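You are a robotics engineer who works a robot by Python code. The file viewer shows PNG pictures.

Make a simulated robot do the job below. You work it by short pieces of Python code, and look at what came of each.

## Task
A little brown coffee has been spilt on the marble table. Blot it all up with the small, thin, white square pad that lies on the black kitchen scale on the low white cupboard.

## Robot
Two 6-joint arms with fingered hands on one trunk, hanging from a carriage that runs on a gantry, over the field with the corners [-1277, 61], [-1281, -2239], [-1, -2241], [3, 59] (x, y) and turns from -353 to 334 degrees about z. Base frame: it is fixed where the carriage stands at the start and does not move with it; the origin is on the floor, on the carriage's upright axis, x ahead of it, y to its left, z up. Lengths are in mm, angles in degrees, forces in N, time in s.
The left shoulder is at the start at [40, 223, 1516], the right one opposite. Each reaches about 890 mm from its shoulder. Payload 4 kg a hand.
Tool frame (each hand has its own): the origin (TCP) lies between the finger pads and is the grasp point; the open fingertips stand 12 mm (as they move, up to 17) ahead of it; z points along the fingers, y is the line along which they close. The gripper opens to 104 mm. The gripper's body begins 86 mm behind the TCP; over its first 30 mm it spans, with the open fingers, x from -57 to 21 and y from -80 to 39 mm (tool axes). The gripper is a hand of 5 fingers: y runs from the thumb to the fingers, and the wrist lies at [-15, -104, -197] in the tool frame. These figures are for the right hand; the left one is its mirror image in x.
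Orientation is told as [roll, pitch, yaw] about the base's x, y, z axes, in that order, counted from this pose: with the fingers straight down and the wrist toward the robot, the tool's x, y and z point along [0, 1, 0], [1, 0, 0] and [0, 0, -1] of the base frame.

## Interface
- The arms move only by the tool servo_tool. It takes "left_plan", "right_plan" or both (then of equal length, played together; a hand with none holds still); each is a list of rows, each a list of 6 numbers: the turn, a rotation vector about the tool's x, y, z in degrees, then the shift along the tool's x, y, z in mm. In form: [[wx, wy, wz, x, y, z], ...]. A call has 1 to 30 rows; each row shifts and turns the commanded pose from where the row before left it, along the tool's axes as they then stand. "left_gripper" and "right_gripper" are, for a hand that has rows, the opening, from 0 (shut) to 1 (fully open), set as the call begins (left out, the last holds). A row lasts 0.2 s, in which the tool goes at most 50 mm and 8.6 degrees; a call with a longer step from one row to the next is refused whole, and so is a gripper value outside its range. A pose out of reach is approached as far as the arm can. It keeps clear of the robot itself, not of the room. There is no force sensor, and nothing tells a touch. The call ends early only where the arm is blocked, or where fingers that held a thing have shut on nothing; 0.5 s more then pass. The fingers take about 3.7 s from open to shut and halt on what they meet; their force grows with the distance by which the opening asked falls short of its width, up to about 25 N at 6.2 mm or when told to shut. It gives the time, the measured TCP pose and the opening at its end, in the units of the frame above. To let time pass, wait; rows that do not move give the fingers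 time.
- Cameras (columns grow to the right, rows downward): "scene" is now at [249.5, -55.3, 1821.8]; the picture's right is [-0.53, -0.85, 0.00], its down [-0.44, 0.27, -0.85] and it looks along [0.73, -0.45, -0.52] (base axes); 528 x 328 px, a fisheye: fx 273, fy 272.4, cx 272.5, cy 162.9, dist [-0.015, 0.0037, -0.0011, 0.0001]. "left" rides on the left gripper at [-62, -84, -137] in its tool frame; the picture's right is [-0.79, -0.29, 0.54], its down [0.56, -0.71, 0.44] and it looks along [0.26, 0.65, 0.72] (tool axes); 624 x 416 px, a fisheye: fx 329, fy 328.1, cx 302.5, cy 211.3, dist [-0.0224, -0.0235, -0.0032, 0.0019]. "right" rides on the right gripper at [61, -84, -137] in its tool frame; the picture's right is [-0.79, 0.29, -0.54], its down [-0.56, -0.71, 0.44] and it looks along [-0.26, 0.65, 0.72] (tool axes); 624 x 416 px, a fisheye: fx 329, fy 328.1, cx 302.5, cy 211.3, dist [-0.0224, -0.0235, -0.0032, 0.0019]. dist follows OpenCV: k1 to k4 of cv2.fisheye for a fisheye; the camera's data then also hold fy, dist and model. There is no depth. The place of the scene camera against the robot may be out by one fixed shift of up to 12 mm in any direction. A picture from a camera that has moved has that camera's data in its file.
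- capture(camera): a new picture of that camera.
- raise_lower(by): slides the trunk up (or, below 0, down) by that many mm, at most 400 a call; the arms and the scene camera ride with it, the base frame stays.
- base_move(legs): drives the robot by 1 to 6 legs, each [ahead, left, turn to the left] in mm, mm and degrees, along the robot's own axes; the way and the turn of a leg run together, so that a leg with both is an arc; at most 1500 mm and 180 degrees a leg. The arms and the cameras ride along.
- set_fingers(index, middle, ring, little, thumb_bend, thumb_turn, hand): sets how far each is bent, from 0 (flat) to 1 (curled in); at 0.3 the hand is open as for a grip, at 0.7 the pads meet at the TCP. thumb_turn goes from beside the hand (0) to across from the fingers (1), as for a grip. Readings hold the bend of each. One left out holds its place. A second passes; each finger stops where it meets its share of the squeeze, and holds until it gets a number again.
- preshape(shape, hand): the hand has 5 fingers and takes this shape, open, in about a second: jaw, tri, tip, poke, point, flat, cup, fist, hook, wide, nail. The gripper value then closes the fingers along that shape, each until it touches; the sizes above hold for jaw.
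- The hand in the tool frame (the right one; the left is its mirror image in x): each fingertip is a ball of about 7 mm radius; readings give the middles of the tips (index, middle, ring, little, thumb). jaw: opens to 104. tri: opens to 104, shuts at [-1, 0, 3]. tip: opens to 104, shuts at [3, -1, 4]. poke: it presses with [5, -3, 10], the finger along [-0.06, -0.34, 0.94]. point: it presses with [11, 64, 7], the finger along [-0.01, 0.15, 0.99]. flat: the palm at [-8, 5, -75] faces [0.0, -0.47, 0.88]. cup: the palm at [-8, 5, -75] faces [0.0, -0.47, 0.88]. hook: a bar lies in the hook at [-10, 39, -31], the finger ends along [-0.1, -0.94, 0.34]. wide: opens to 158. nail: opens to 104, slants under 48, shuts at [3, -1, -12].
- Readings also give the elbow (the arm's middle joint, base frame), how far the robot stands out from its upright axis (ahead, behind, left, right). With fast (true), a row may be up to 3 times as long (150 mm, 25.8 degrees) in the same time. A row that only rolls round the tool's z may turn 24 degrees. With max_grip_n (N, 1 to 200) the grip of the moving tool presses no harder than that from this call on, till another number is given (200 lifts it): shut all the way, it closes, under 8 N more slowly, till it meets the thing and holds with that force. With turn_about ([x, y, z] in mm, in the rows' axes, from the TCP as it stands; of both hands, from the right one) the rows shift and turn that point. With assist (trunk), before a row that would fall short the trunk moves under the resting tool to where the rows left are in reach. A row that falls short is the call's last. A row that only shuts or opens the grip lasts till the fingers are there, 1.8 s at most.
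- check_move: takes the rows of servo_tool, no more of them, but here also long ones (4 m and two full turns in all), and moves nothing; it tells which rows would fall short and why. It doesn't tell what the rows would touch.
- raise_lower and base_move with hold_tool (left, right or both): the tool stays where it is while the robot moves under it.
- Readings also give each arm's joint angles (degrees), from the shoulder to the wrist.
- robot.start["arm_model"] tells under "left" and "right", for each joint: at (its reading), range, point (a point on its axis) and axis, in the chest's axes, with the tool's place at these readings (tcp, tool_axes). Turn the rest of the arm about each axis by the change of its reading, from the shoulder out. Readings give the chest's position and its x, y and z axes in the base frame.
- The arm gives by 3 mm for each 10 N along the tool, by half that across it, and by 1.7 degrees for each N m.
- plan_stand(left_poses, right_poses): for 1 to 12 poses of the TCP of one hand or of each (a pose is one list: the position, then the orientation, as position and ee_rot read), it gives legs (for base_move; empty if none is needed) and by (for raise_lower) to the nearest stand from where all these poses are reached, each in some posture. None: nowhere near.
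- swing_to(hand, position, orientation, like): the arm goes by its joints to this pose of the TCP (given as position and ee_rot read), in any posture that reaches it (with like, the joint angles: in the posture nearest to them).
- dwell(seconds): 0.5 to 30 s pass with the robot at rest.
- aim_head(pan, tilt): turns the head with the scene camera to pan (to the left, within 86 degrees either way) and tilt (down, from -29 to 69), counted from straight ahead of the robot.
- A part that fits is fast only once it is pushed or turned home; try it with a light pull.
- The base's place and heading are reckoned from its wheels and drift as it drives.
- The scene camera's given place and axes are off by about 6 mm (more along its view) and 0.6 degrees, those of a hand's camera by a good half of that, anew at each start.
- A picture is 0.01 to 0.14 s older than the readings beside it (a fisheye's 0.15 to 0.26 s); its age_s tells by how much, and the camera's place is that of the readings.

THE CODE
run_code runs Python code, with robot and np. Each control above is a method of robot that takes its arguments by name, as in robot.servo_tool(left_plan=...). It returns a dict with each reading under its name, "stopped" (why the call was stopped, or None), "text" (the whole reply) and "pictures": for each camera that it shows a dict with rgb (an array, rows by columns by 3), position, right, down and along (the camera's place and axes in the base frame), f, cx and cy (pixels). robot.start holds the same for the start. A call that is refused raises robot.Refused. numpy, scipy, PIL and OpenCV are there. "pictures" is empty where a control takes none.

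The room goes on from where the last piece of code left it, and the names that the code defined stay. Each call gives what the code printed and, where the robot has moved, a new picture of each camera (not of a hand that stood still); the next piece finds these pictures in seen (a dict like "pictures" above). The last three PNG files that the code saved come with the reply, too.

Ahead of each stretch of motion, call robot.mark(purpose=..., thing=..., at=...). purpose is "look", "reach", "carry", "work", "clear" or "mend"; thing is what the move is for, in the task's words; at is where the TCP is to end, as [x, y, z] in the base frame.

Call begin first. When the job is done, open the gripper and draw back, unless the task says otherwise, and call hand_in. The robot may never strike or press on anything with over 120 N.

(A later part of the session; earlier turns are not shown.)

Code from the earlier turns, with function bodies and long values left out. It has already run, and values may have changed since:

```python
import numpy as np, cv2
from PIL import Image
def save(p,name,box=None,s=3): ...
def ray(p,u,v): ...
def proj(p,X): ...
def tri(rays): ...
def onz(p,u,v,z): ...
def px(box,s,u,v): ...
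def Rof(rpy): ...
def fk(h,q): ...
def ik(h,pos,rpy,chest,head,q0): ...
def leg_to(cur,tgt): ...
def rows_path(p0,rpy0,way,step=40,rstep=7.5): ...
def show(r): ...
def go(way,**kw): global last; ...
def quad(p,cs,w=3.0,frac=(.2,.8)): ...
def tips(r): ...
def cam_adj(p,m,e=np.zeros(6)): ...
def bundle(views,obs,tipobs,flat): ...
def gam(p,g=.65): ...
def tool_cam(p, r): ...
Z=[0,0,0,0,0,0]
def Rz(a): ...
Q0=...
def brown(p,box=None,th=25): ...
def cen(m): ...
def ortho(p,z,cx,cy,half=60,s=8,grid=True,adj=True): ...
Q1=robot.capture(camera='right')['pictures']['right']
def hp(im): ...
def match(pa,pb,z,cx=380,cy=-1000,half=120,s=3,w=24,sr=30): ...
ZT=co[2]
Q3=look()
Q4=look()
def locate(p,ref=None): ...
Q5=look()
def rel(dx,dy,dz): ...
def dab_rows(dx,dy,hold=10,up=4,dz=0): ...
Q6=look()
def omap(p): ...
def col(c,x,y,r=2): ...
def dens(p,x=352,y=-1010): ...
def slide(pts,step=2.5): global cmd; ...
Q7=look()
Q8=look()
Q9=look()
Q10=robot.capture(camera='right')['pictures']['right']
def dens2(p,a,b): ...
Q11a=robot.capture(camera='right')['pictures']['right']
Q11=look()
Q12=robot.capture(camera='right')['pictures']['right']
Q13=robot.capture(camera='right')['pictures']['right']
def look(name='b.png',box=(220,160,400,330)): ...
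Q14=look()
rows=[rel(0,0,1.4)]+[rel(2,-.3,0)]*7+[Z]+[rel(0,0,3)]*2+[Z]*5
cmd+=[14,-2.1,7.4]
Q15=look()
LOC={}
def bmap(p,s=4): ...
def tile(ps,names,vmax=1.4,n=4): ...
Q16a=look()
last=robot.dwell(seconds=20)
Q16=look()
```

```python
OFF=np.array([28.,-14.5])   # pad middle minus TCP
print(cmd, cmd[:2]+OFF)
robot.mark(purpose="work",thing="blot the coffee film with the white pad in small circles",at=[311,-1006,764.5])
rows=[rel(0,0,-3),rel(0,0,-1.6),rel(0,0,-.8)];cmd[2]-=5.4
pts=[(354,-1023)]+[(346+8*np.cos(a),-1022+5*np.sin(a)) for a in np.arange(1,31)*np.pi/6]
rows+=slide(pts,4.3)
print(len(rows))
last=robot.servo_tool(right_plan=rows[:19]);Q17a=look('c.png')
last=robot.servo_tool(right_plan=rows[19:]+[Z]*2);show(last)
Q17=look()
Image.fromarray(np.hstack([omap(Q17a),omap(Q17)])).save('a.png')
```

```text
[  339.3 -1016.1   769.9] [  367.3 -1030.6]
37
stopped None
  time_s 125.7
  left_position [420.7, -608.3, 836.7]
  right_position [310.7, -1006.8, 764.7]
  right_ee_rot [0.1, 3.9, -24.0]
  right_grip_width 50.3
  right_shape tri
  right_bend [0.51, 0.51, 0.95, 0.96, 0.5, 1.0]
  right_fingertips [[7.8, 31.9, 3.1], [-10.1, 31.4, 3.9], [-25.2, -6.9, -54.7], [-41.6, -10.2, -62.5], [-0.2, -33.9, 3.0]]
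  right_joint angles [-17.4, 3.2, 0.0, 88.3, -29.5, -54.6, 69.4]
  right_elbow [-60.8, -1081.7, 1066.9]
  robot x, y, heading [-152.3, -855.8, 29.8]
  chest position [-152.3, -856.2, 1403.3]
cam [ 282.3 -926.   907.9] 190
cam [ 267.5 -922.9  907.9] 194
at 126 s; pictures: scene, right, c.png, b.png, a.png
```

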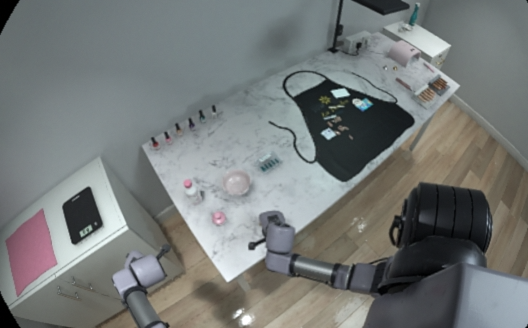

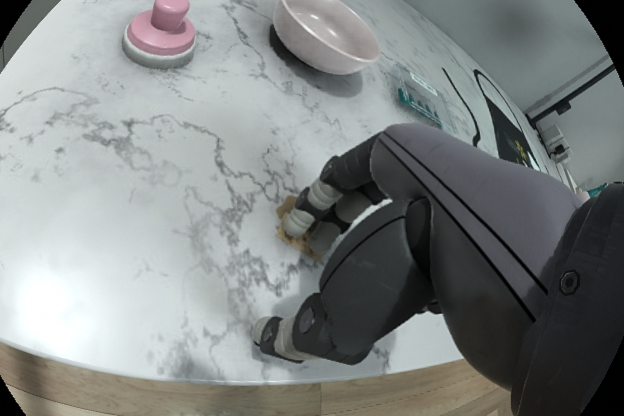

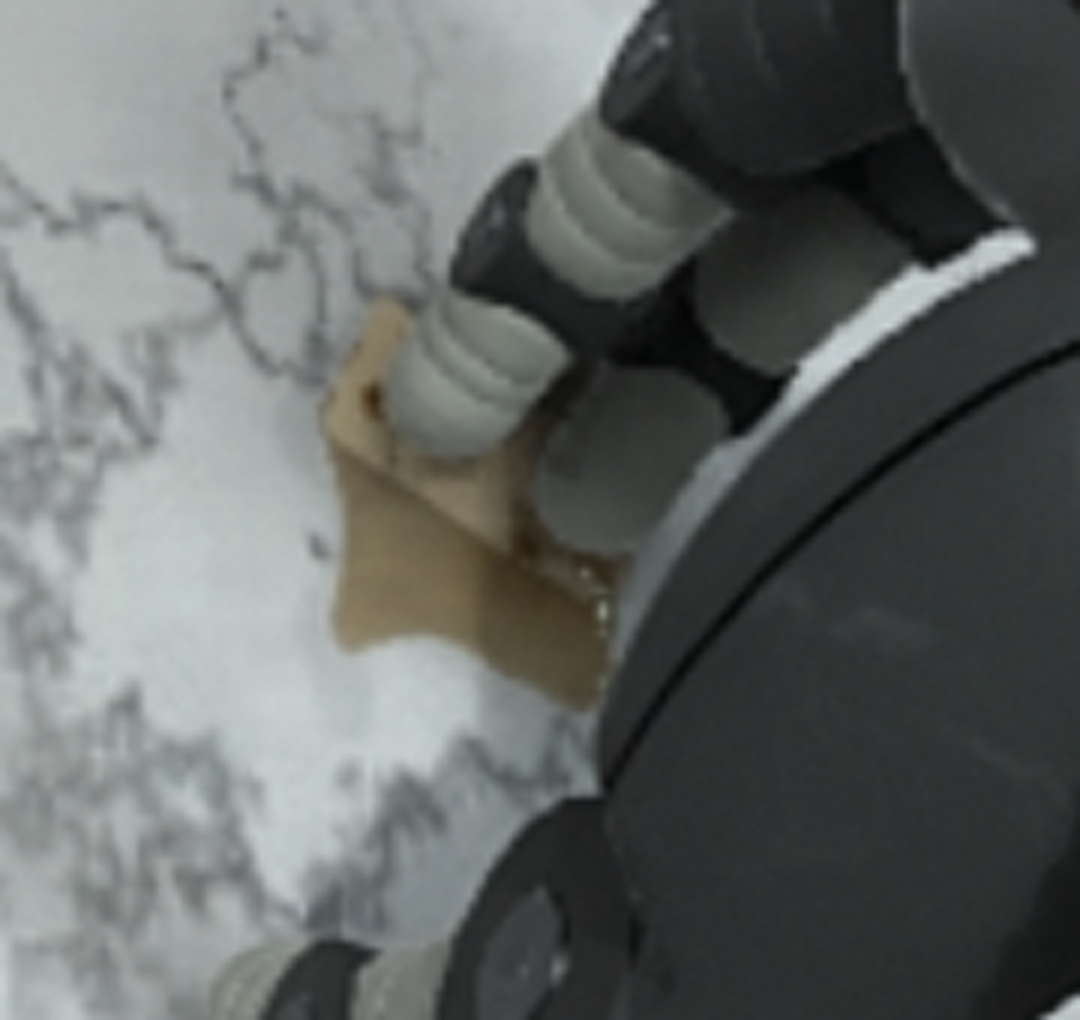

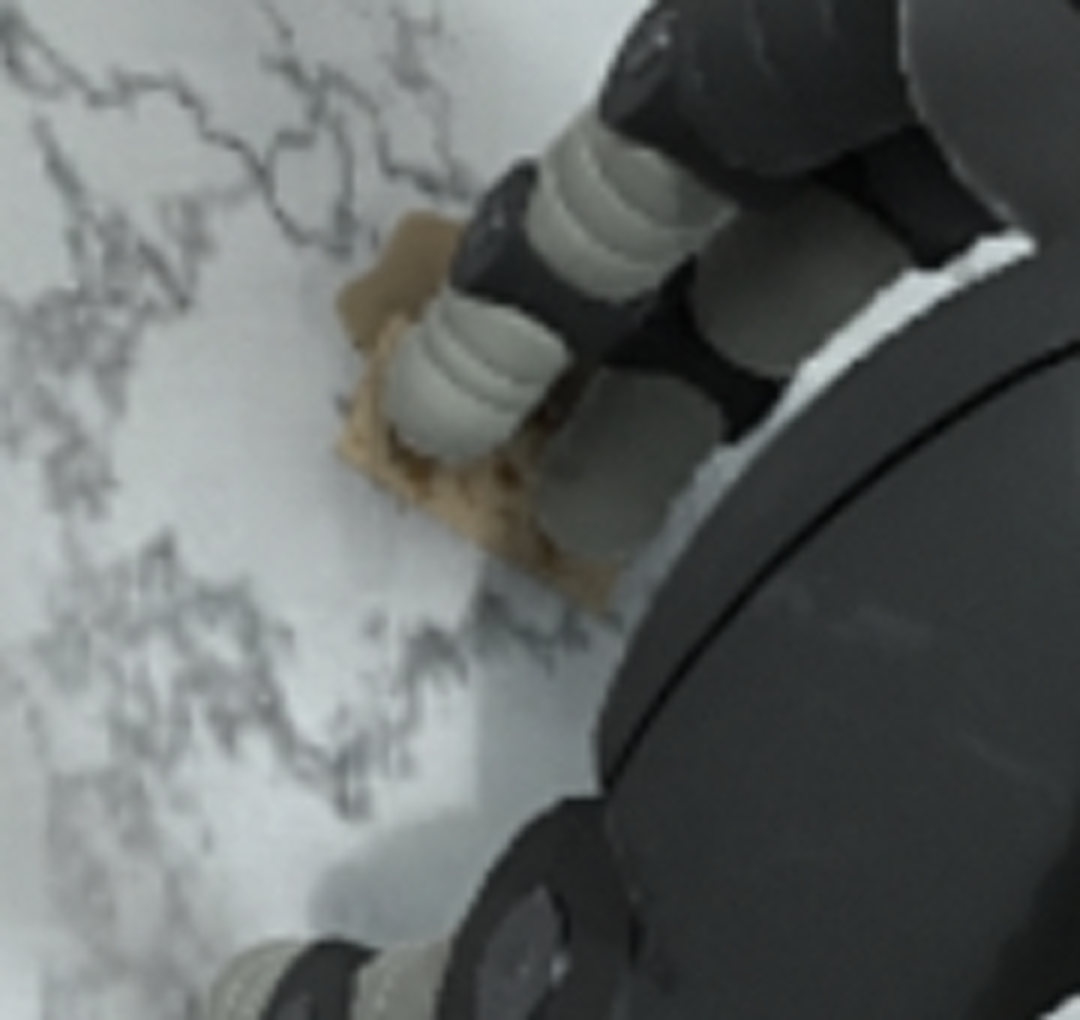

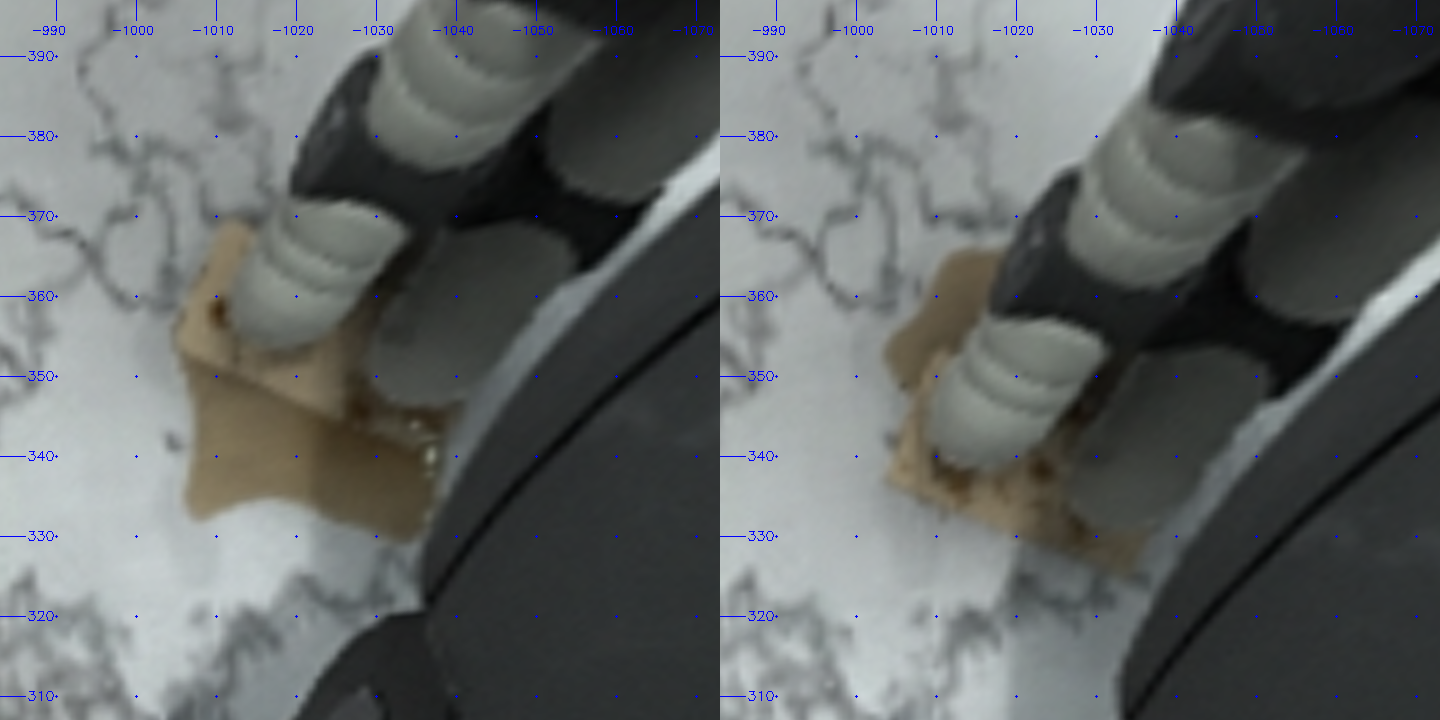

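```python
import time
print(dens2(Q17a,(340,-1014),(336,-1001))[-1],dens2(Q17a,(336,-1028),(336,-1001))[-1],dens2(Q17,(359,-1012),(349,-999))[-1])
robot.mark(purpose="look",thing="rest of the coffee spill",at=[318,-1012,792])
last=robot.servo_tool(right_plan=[rel(0,0,4),rel(2,-1,8),rel(4,-2,9),rel(2,-2,7),Z]);cmd+=[8,-5,28];show(last)
Q18=look(box=(200,180,380,350))
Image.fromarray(np.hstack([omap(Q13),omap(Q18)])).save('a.png')
Image.fromarray(tile([Q11,Q16,Q17a,Q18],'11 16 17a 18'.split(),.8,4)).save('c.png')
```

```text
0.4 0.48 0.37
stopped None
  time_s 127.0
  left_position [420.4, -608.2, 836.6]
  right_position [316.3, -1012.7, 793.3]
  right_ee_rot [-0.1, 4.0, -24.1]
  right_grip_width 50.4
  right_shape tri
  right_bend [0.51, 0.51, 0.95, 0.96, 0.5, 1.0]
  right_fingertips [[7.8, 31.9, 3.1], [-10.1, 31.4, 3.9], [-25.2, -6.9, -54.7], [-41.6, -10.2, -62.5], [-0.2, -33.9, 3.0]]
  right_joint angles [-18.0, 4.8, 0.0, 94.5, -26.1, -59.7, 66.2]
  right_elbow [-59.6, -1095.6, 1067.3]
  robot x, y, heading [-152.3, -855.8, 29.8]
  chest position [-152.4, -856.1, 1403.3]
cam [ 273.4 -930.6  926.9] 216
cam [ 274.1 -931.2  935.8] 217
11 area 1282.6875 sum 439
16 area 1256.5 sum 434
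17a area 804.0 sum 288
18 area 1108.5 sum 347
at 127 s; pictures: scene, right, b.png, a.png, c.png
```

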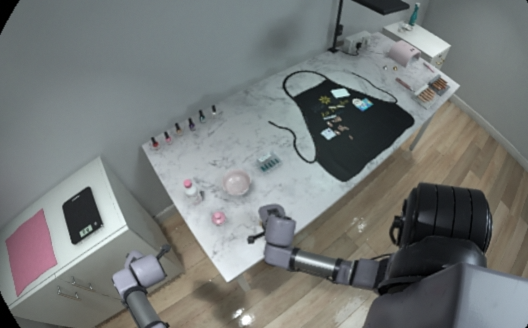

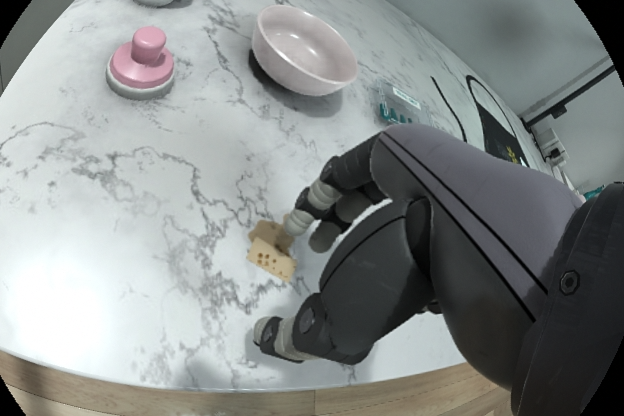

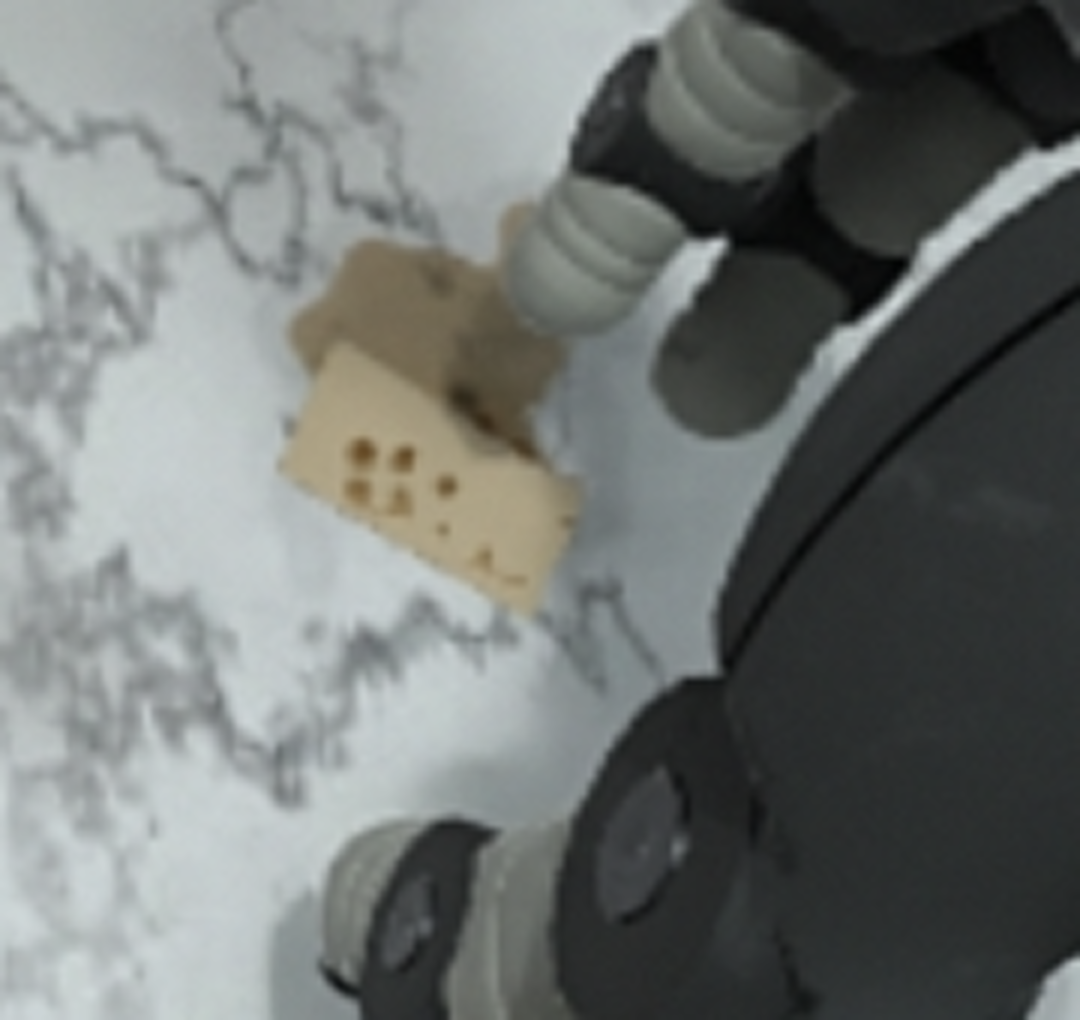

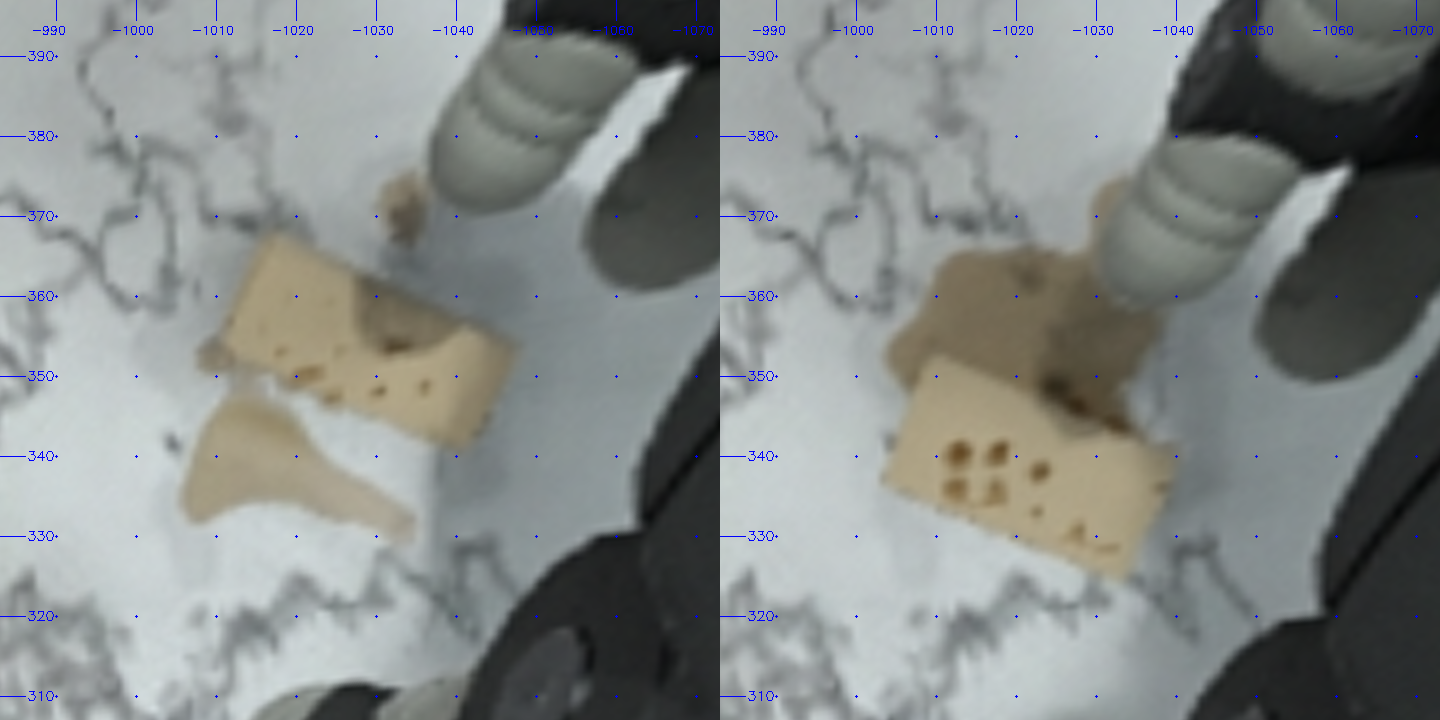

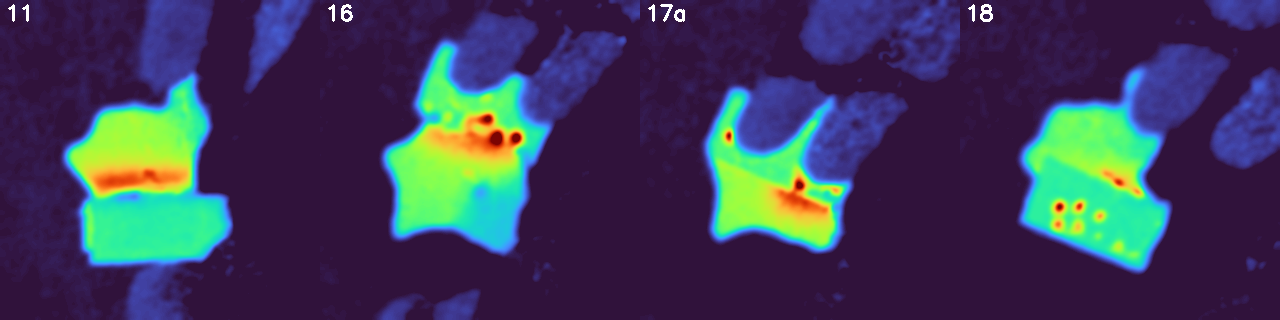

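```python
robot.mark(purpose="work",thing="let the white pad soak up the coffee",at=[318,-1012,792])
W=[];t0=time.time()
for i in range(4):
    last=robot.dwell(seconds=30);W.append(look(box=(200,180,380,350)))
    print(round(time.time()-t0),last['time_s'])
    if time.time()-t0>200:break
for p in [Q18]+W:
    b=bmap(p);f=lambda x,y,r=10:round(float(b[int((392-x)*4)-r:int((392-x)*4)+r,int((-988-y)*4)-r:int((-988-y)*4)+r].mean()),3)
    print(f(358,-1015),'pad',f(346,-1012),f(335,-1031),'table',f(345,-997))
Image.fromarray(np.hstack([omap(Q18),omap(W[-1])])).save('a.png')
Image.fromarray(tile([Q18]+W,'18 30 60 90 120'.split(),.8,5)).save('c.png')
```

```text
31 157.0
59 187.0
91 217.0
123 247.0
0.35 pad 0.295 0.288 table -0.005
0.345 pad 0.296 0.29 table -0.004
0.35 pad 0.296 0.29 table -0.004
0.349 pad 0.296 0.289 table -0.002
0.348 pad 0.296 0.288 table -0.003
cam [ 274.1 -931.2  935.8] 217
cam [ 274.7 -930.3  935.8] 215
18 area 1108.5 sum 347
30 area 1092.375 sum 341
60 area 1092.25 sum 343
90 area 1092.9375 sum 342
120 area 1090.75 sum 342
at 247 s; pictures: scene, b.png, a.png, c.png
```

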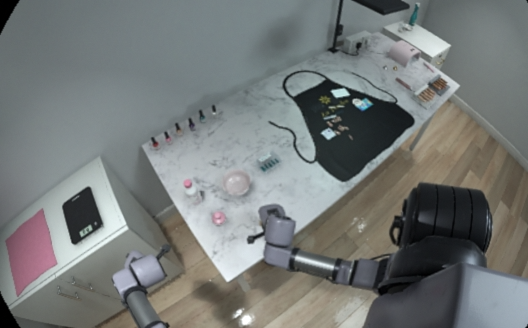

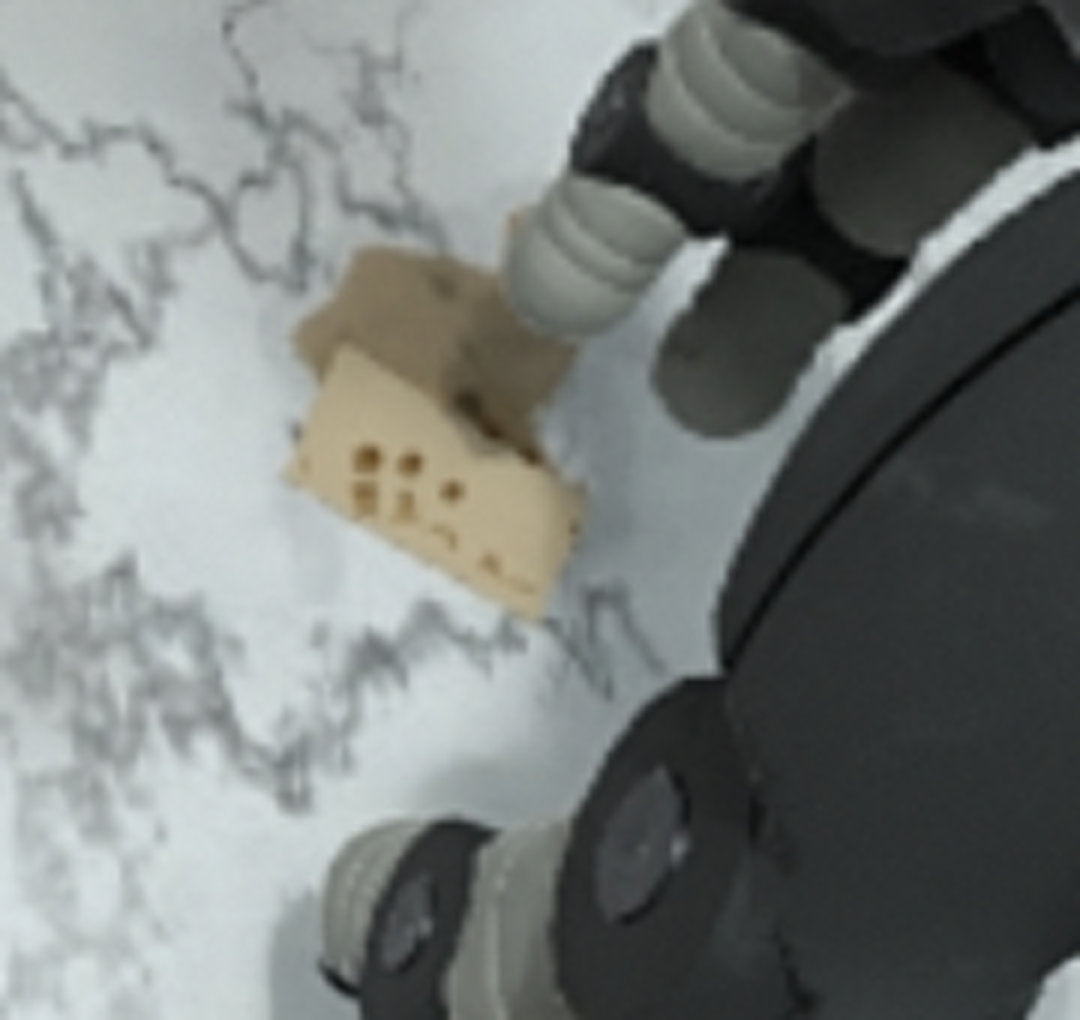

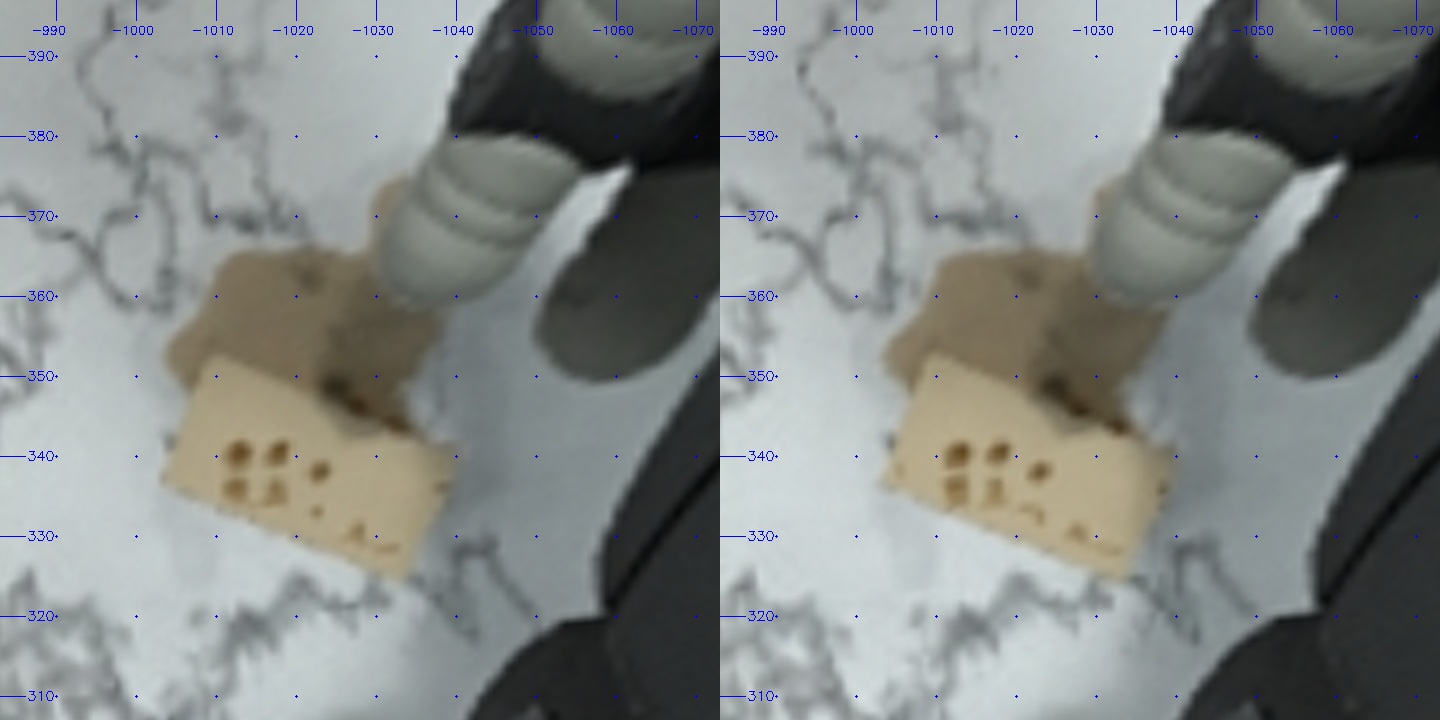

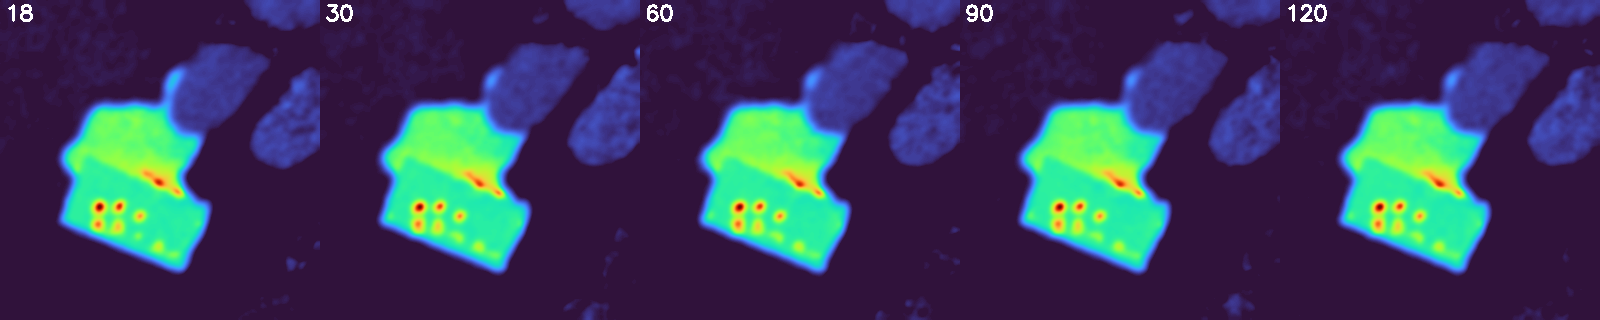

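```python
save(Q0,'a.png',(160,55,290,180),7)
save(W[-1],'b.png',(235,0,375,120),7)
```

```text
at 247 s; pictures: a.png, b.png
```

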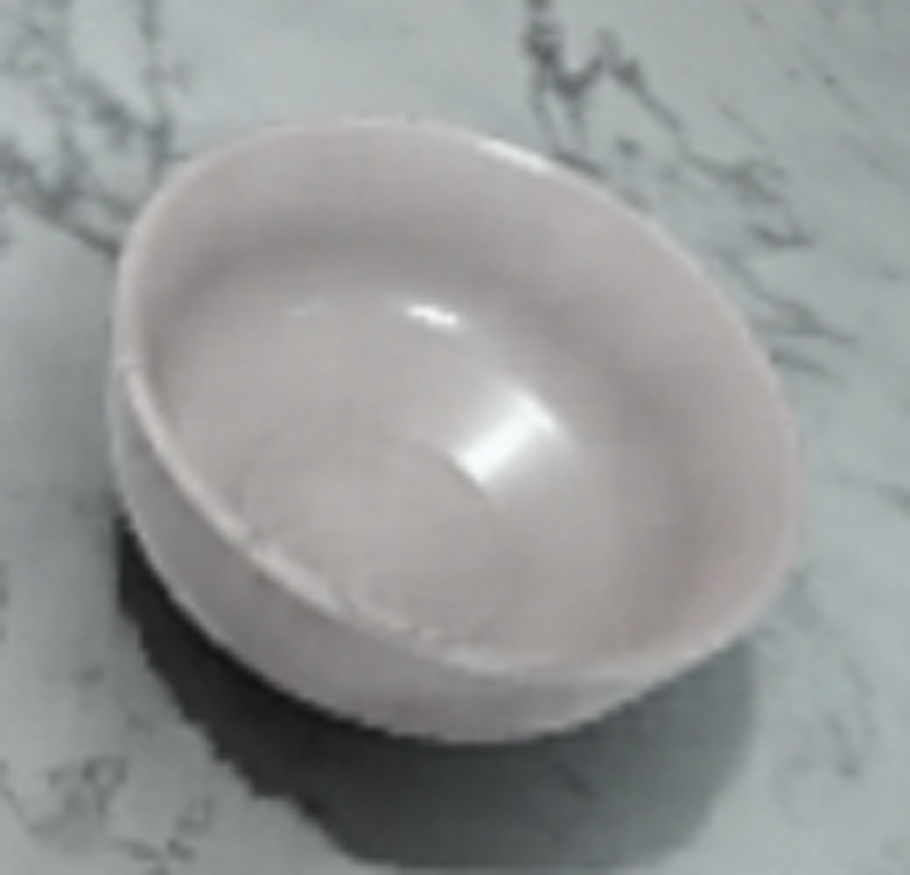

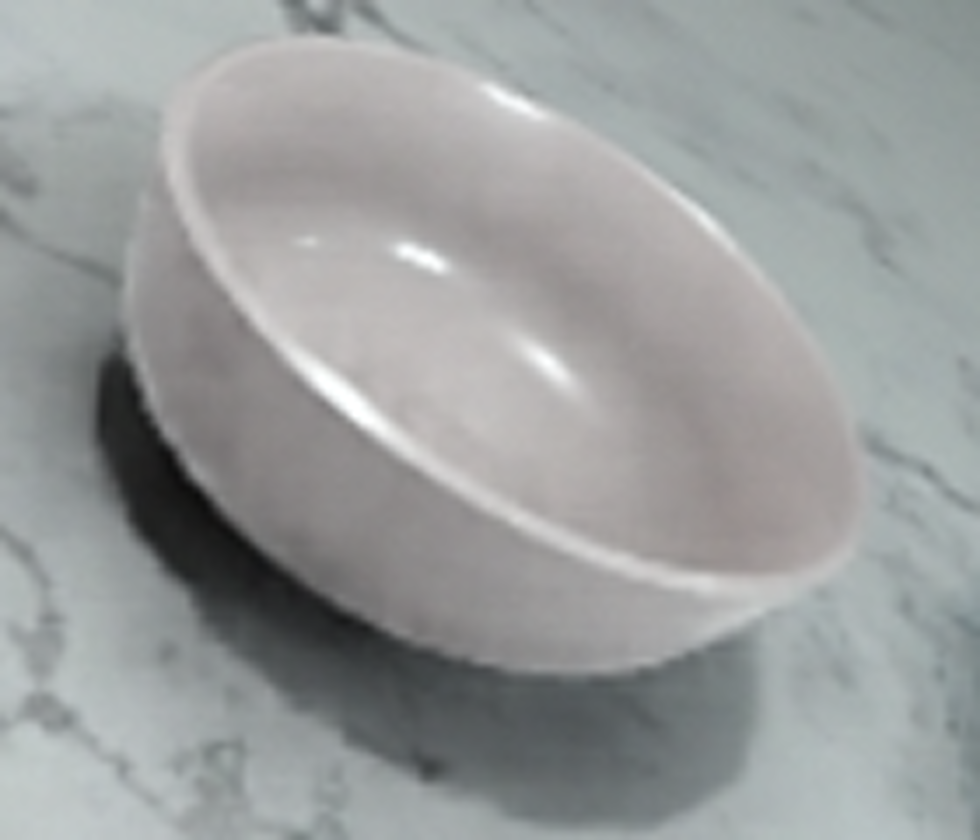

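```python
robot.mark(purpose="work",thing="press the white pad on the coffee film",at=[326,-1009,758])
rows=[rel(-4,2.5,-9),rel(-4,2.5,-9),rel(0,0,-6),rel(0,0,-3),rel(0,0,-1)];cmd+=[-8,5,-28]
rows+=slide([(354,-1023)],4)+[Z]*2
last=robot.servo_tool(right_plan=rows);A0=look()
last=robot.servo_tool(right_plan=[rel(0,0,-2.2)]*3+[Z]*7);cmd[2]-=6.6;A1=look();show(last)
last=robot.dwell(seconds=6);A2=look()
def bv(p,pts,r=8):
    b=bmap(p);return [round(float(b[int((392-x)*4)-r:int((392-x)*4)+r,int((-988-y)*4)-r:int((-988-y)*4)+r].mean()),3) for x,y in pts]
for p in (Q16,Q17a,A0,A1,A2):print(bv(p,[(339,-1012),(338,-1020),(335,-1029)]))
Image.fromarray(np.hstack([omap(A0),omap(A2)])).save('a.png')
Image.fromarray(tile([Q17a,A0,A1,A2],'17a A0 A1 A2'.split(),.8,4)).save('c.png')
```

```text
stopped None
  time_s 251.7
  left_position [420.8, -608.6, 836.6]
  right_position [327.5, -1008.9, 763.1]
  right_ee_rot [0.0, 3.0, -23.9]
  right_grip_width 50.5
  right_shape tri
  right_bend [0.5, 0.51, 0.95, 0.96, 0.51, 1.0]
  right_fingertips [[8.2, 33.1, 4.5], [-10.1, 31.4, 3.9], [-25.2, -6.9, -54.7], [-41.6, -10.2, -62.5], [-0.2, -33.9, 3.0]]
  right_joint angles [-15.2, 4.3, 0.0, 85.9, -29.3, -53.9, 69.8]
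  right_elbow [-43.6, -1080.1, 1063.4]
  robot x, y, heading [-152.3, -855.8, 29.8]
  chest position [-152.2, -856.3, 1403.4]
[0.343, 0.337, 0.231]
[0.385, 0.426, 0.441]
[0.416, 0.45, 0.454]
[0.374, 0.401, 0.388]
[0.357, 0.34, 0.319]
cam [ 282.3 -924.5  908. ] 191
cam [ 283.7 -924.2  906.1] 193
17a area 804.0 sum 288
A0 area 738.25 sum 278
A1 area 873.625 sum 302
A2 area 838.1875 sum 291
at 258 s; pictures: scene, right, b.png, a.png, c.png
```

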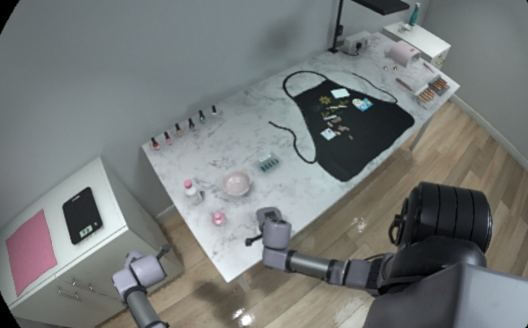

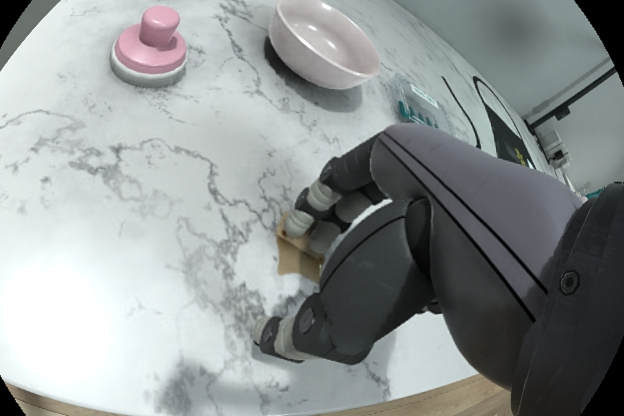

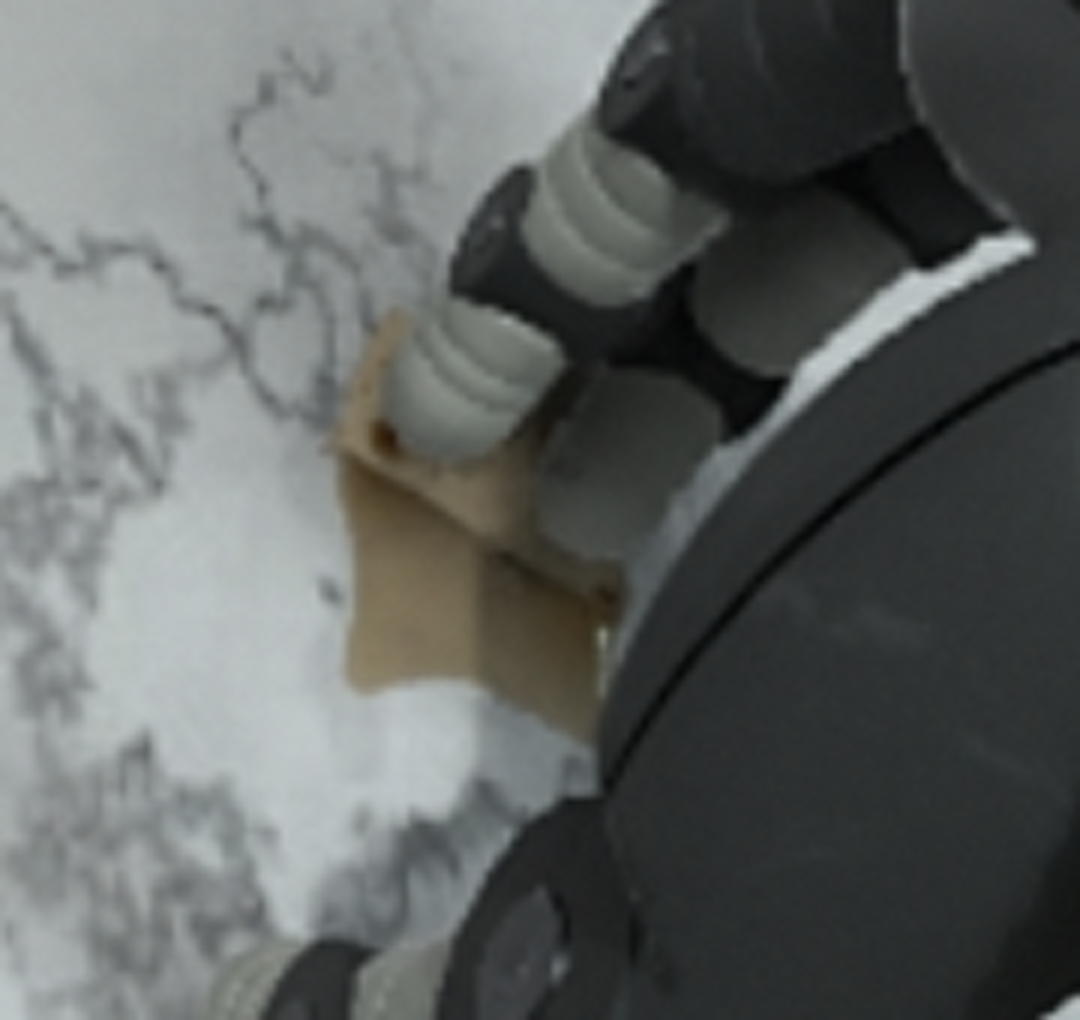

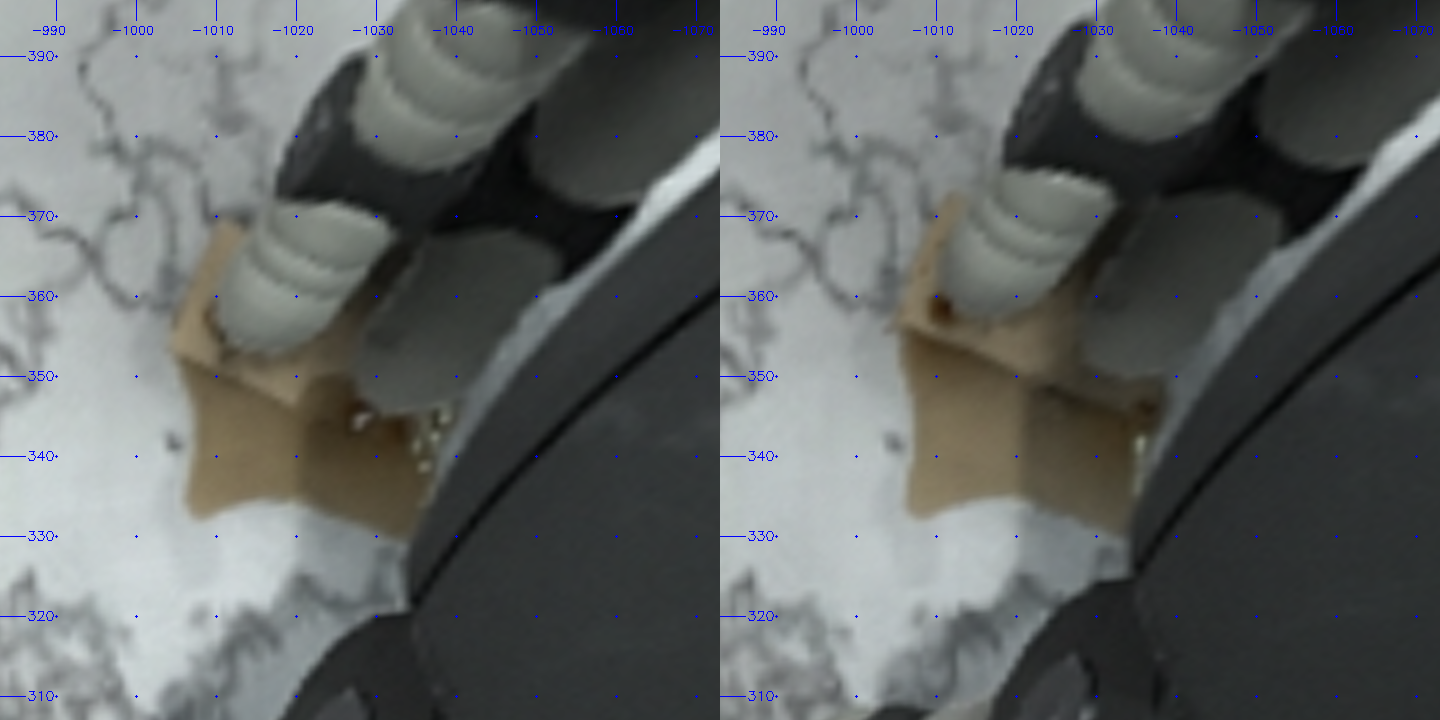

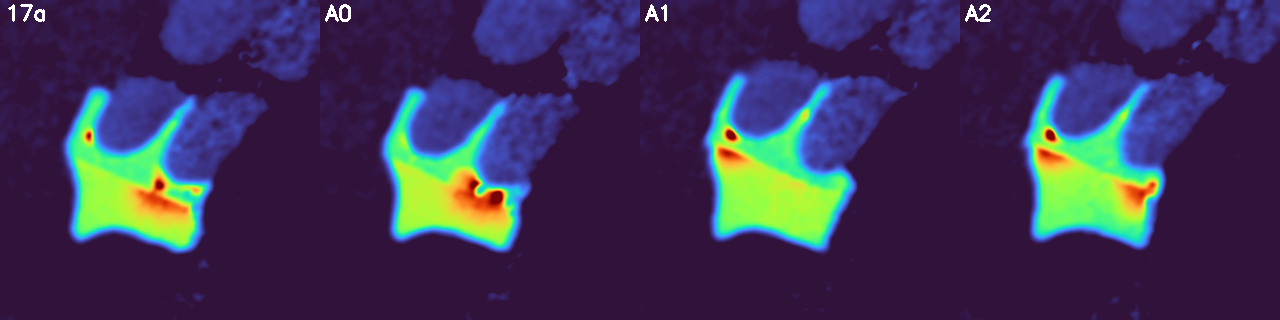

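```python
AA=[]
for s in (6,10):
    last=robot.dwell(seconds=s);AA.append(look())
for p in [A1,A2]+AA:print(bv(p,[(339,-1012),(338,-1020),(335,-1029),(352,-1023)]))
Image.fromarray(np.hstack([omap(A2),omap(AA[-1])])).save('a.png')
Image.fromarray(tile([A1,A2]+AA,'A1 A2 A3 A4'.split(),.8,4)).save('c.png')
```

```text
[0.374, 0.401, 0.388, 0.314]
[0.357, 0.34, 0.319, 0.322]
[0.333, 0.315, 0.328, 0.322]
[0.332, 0.319, 0.347, 0.32]
cam [ 283.7 -924.2  906.1] 193
cam [ 283.7 -924.1  905.6] 188
A1 area 873.625 sum 302
A2 area 838.1875 sum 291
A3 area 837.625 sum 286
A4 area 846.8125 sum 289
at 274 s; pictures: scene, b.png, a.png, c.png
```

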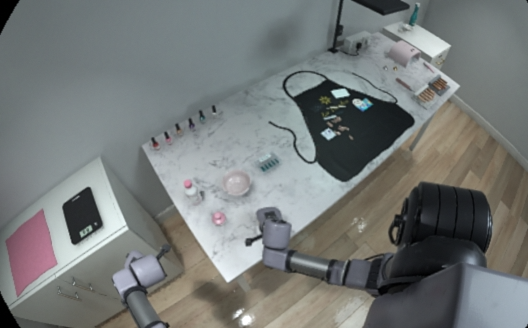

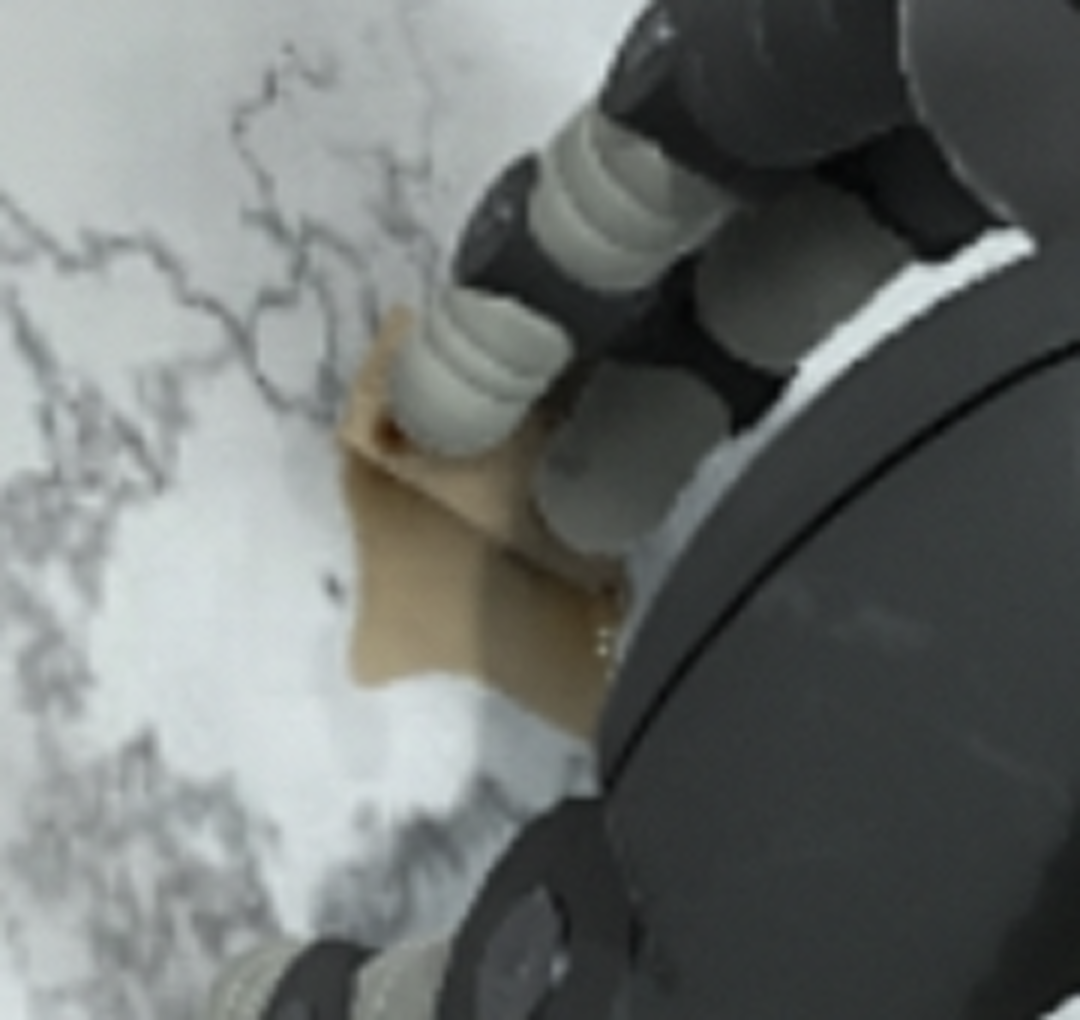

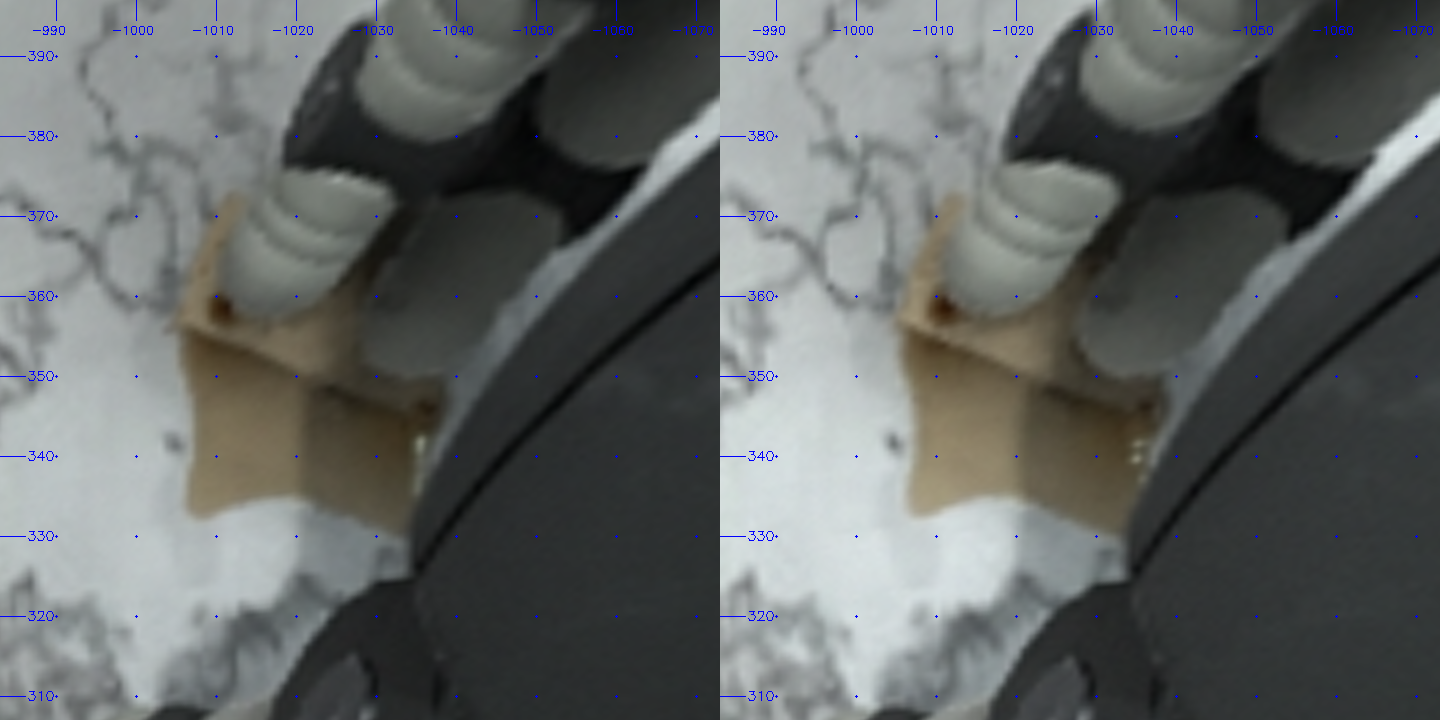

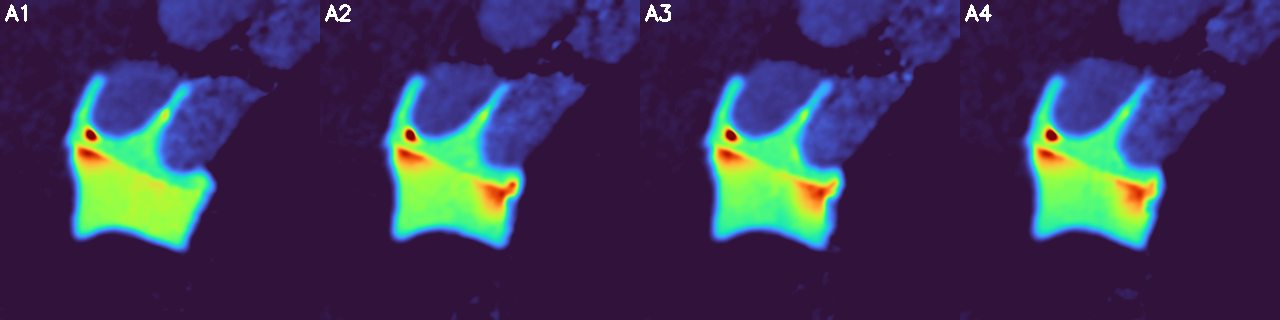

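```python
OFF=np.array([30.5,-14.5]);print(cmd[:2]+OFF)
robot.mark(purpose="work",thing="stroke the white pad firmly over the coffee film",at=[338,-1014,760])
rows=[rel(0,0,1.5)]+slide([(336,-1021),(368,-1028)],2.5)+[Z]*3;cmd[2]+=1.5
last=robot.servo_tool(right_plan=rows);show(last);B0=look()
for p in [Q16,AA[-1],B0]:print(bv(p,[(339,-1012),(338,-1020),(335,-1029),(352,-1012)]))
Image.fromarray(np.hstack([omap(Q16),omap(B0)])).save('a.png')
Image.fromarray(tile([Q16,AA[-1],B0],'16 A4 B0'.split(),.8,3)).save('c.png')
```

```text
[  356.5 -1023. ]
stopped None
  time_s 279.2
  left_position [419.6, -609.5, 835.9]
  right_position [338.8, -1011.5, 764.1]
  right_ee_rot [0.0, 3.2, -24.0]
  right_grip_width 49.4
  right_shape tri
  right_bend [0.51, 0.51, 0.95, 0.96, 0.5, 1.0]
  right_fingertips [[8.2, 31.9, 3.6], [-10.3, 30.7, 4.0], [-25.2, -6.9, -54.7], [-41.6, -10.2, -62.5], [-0.2, -33.9, 3.0]]
  right_joint angles [-14.0, 5.5, 0.0, 84.9, -27.6, -54.3, 69.3]
  right_elbow [-33.8, -1083.6, 1062.0]
  robot x, y, heading [-152.3, -855.8, 29.8]
  chest position [-151.4, -855.8, 1402.8]
[0.343, 0.337, 0.231, 0.371]
[0.332, 0.319, 0.347, 0.56]
[0.338, 0.356, 0.329, 0.33]
cam [ 295.  -933.4  913.1] 202
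cam [ 293.8 -928.8  906.3] 193
16 area 1256.5 sum 434
A4 area 846.8125 sum 289
B0 area 1133.0625 sum 382
at 279 s; pictures: scene, right, b.png, a.png, c.png
```

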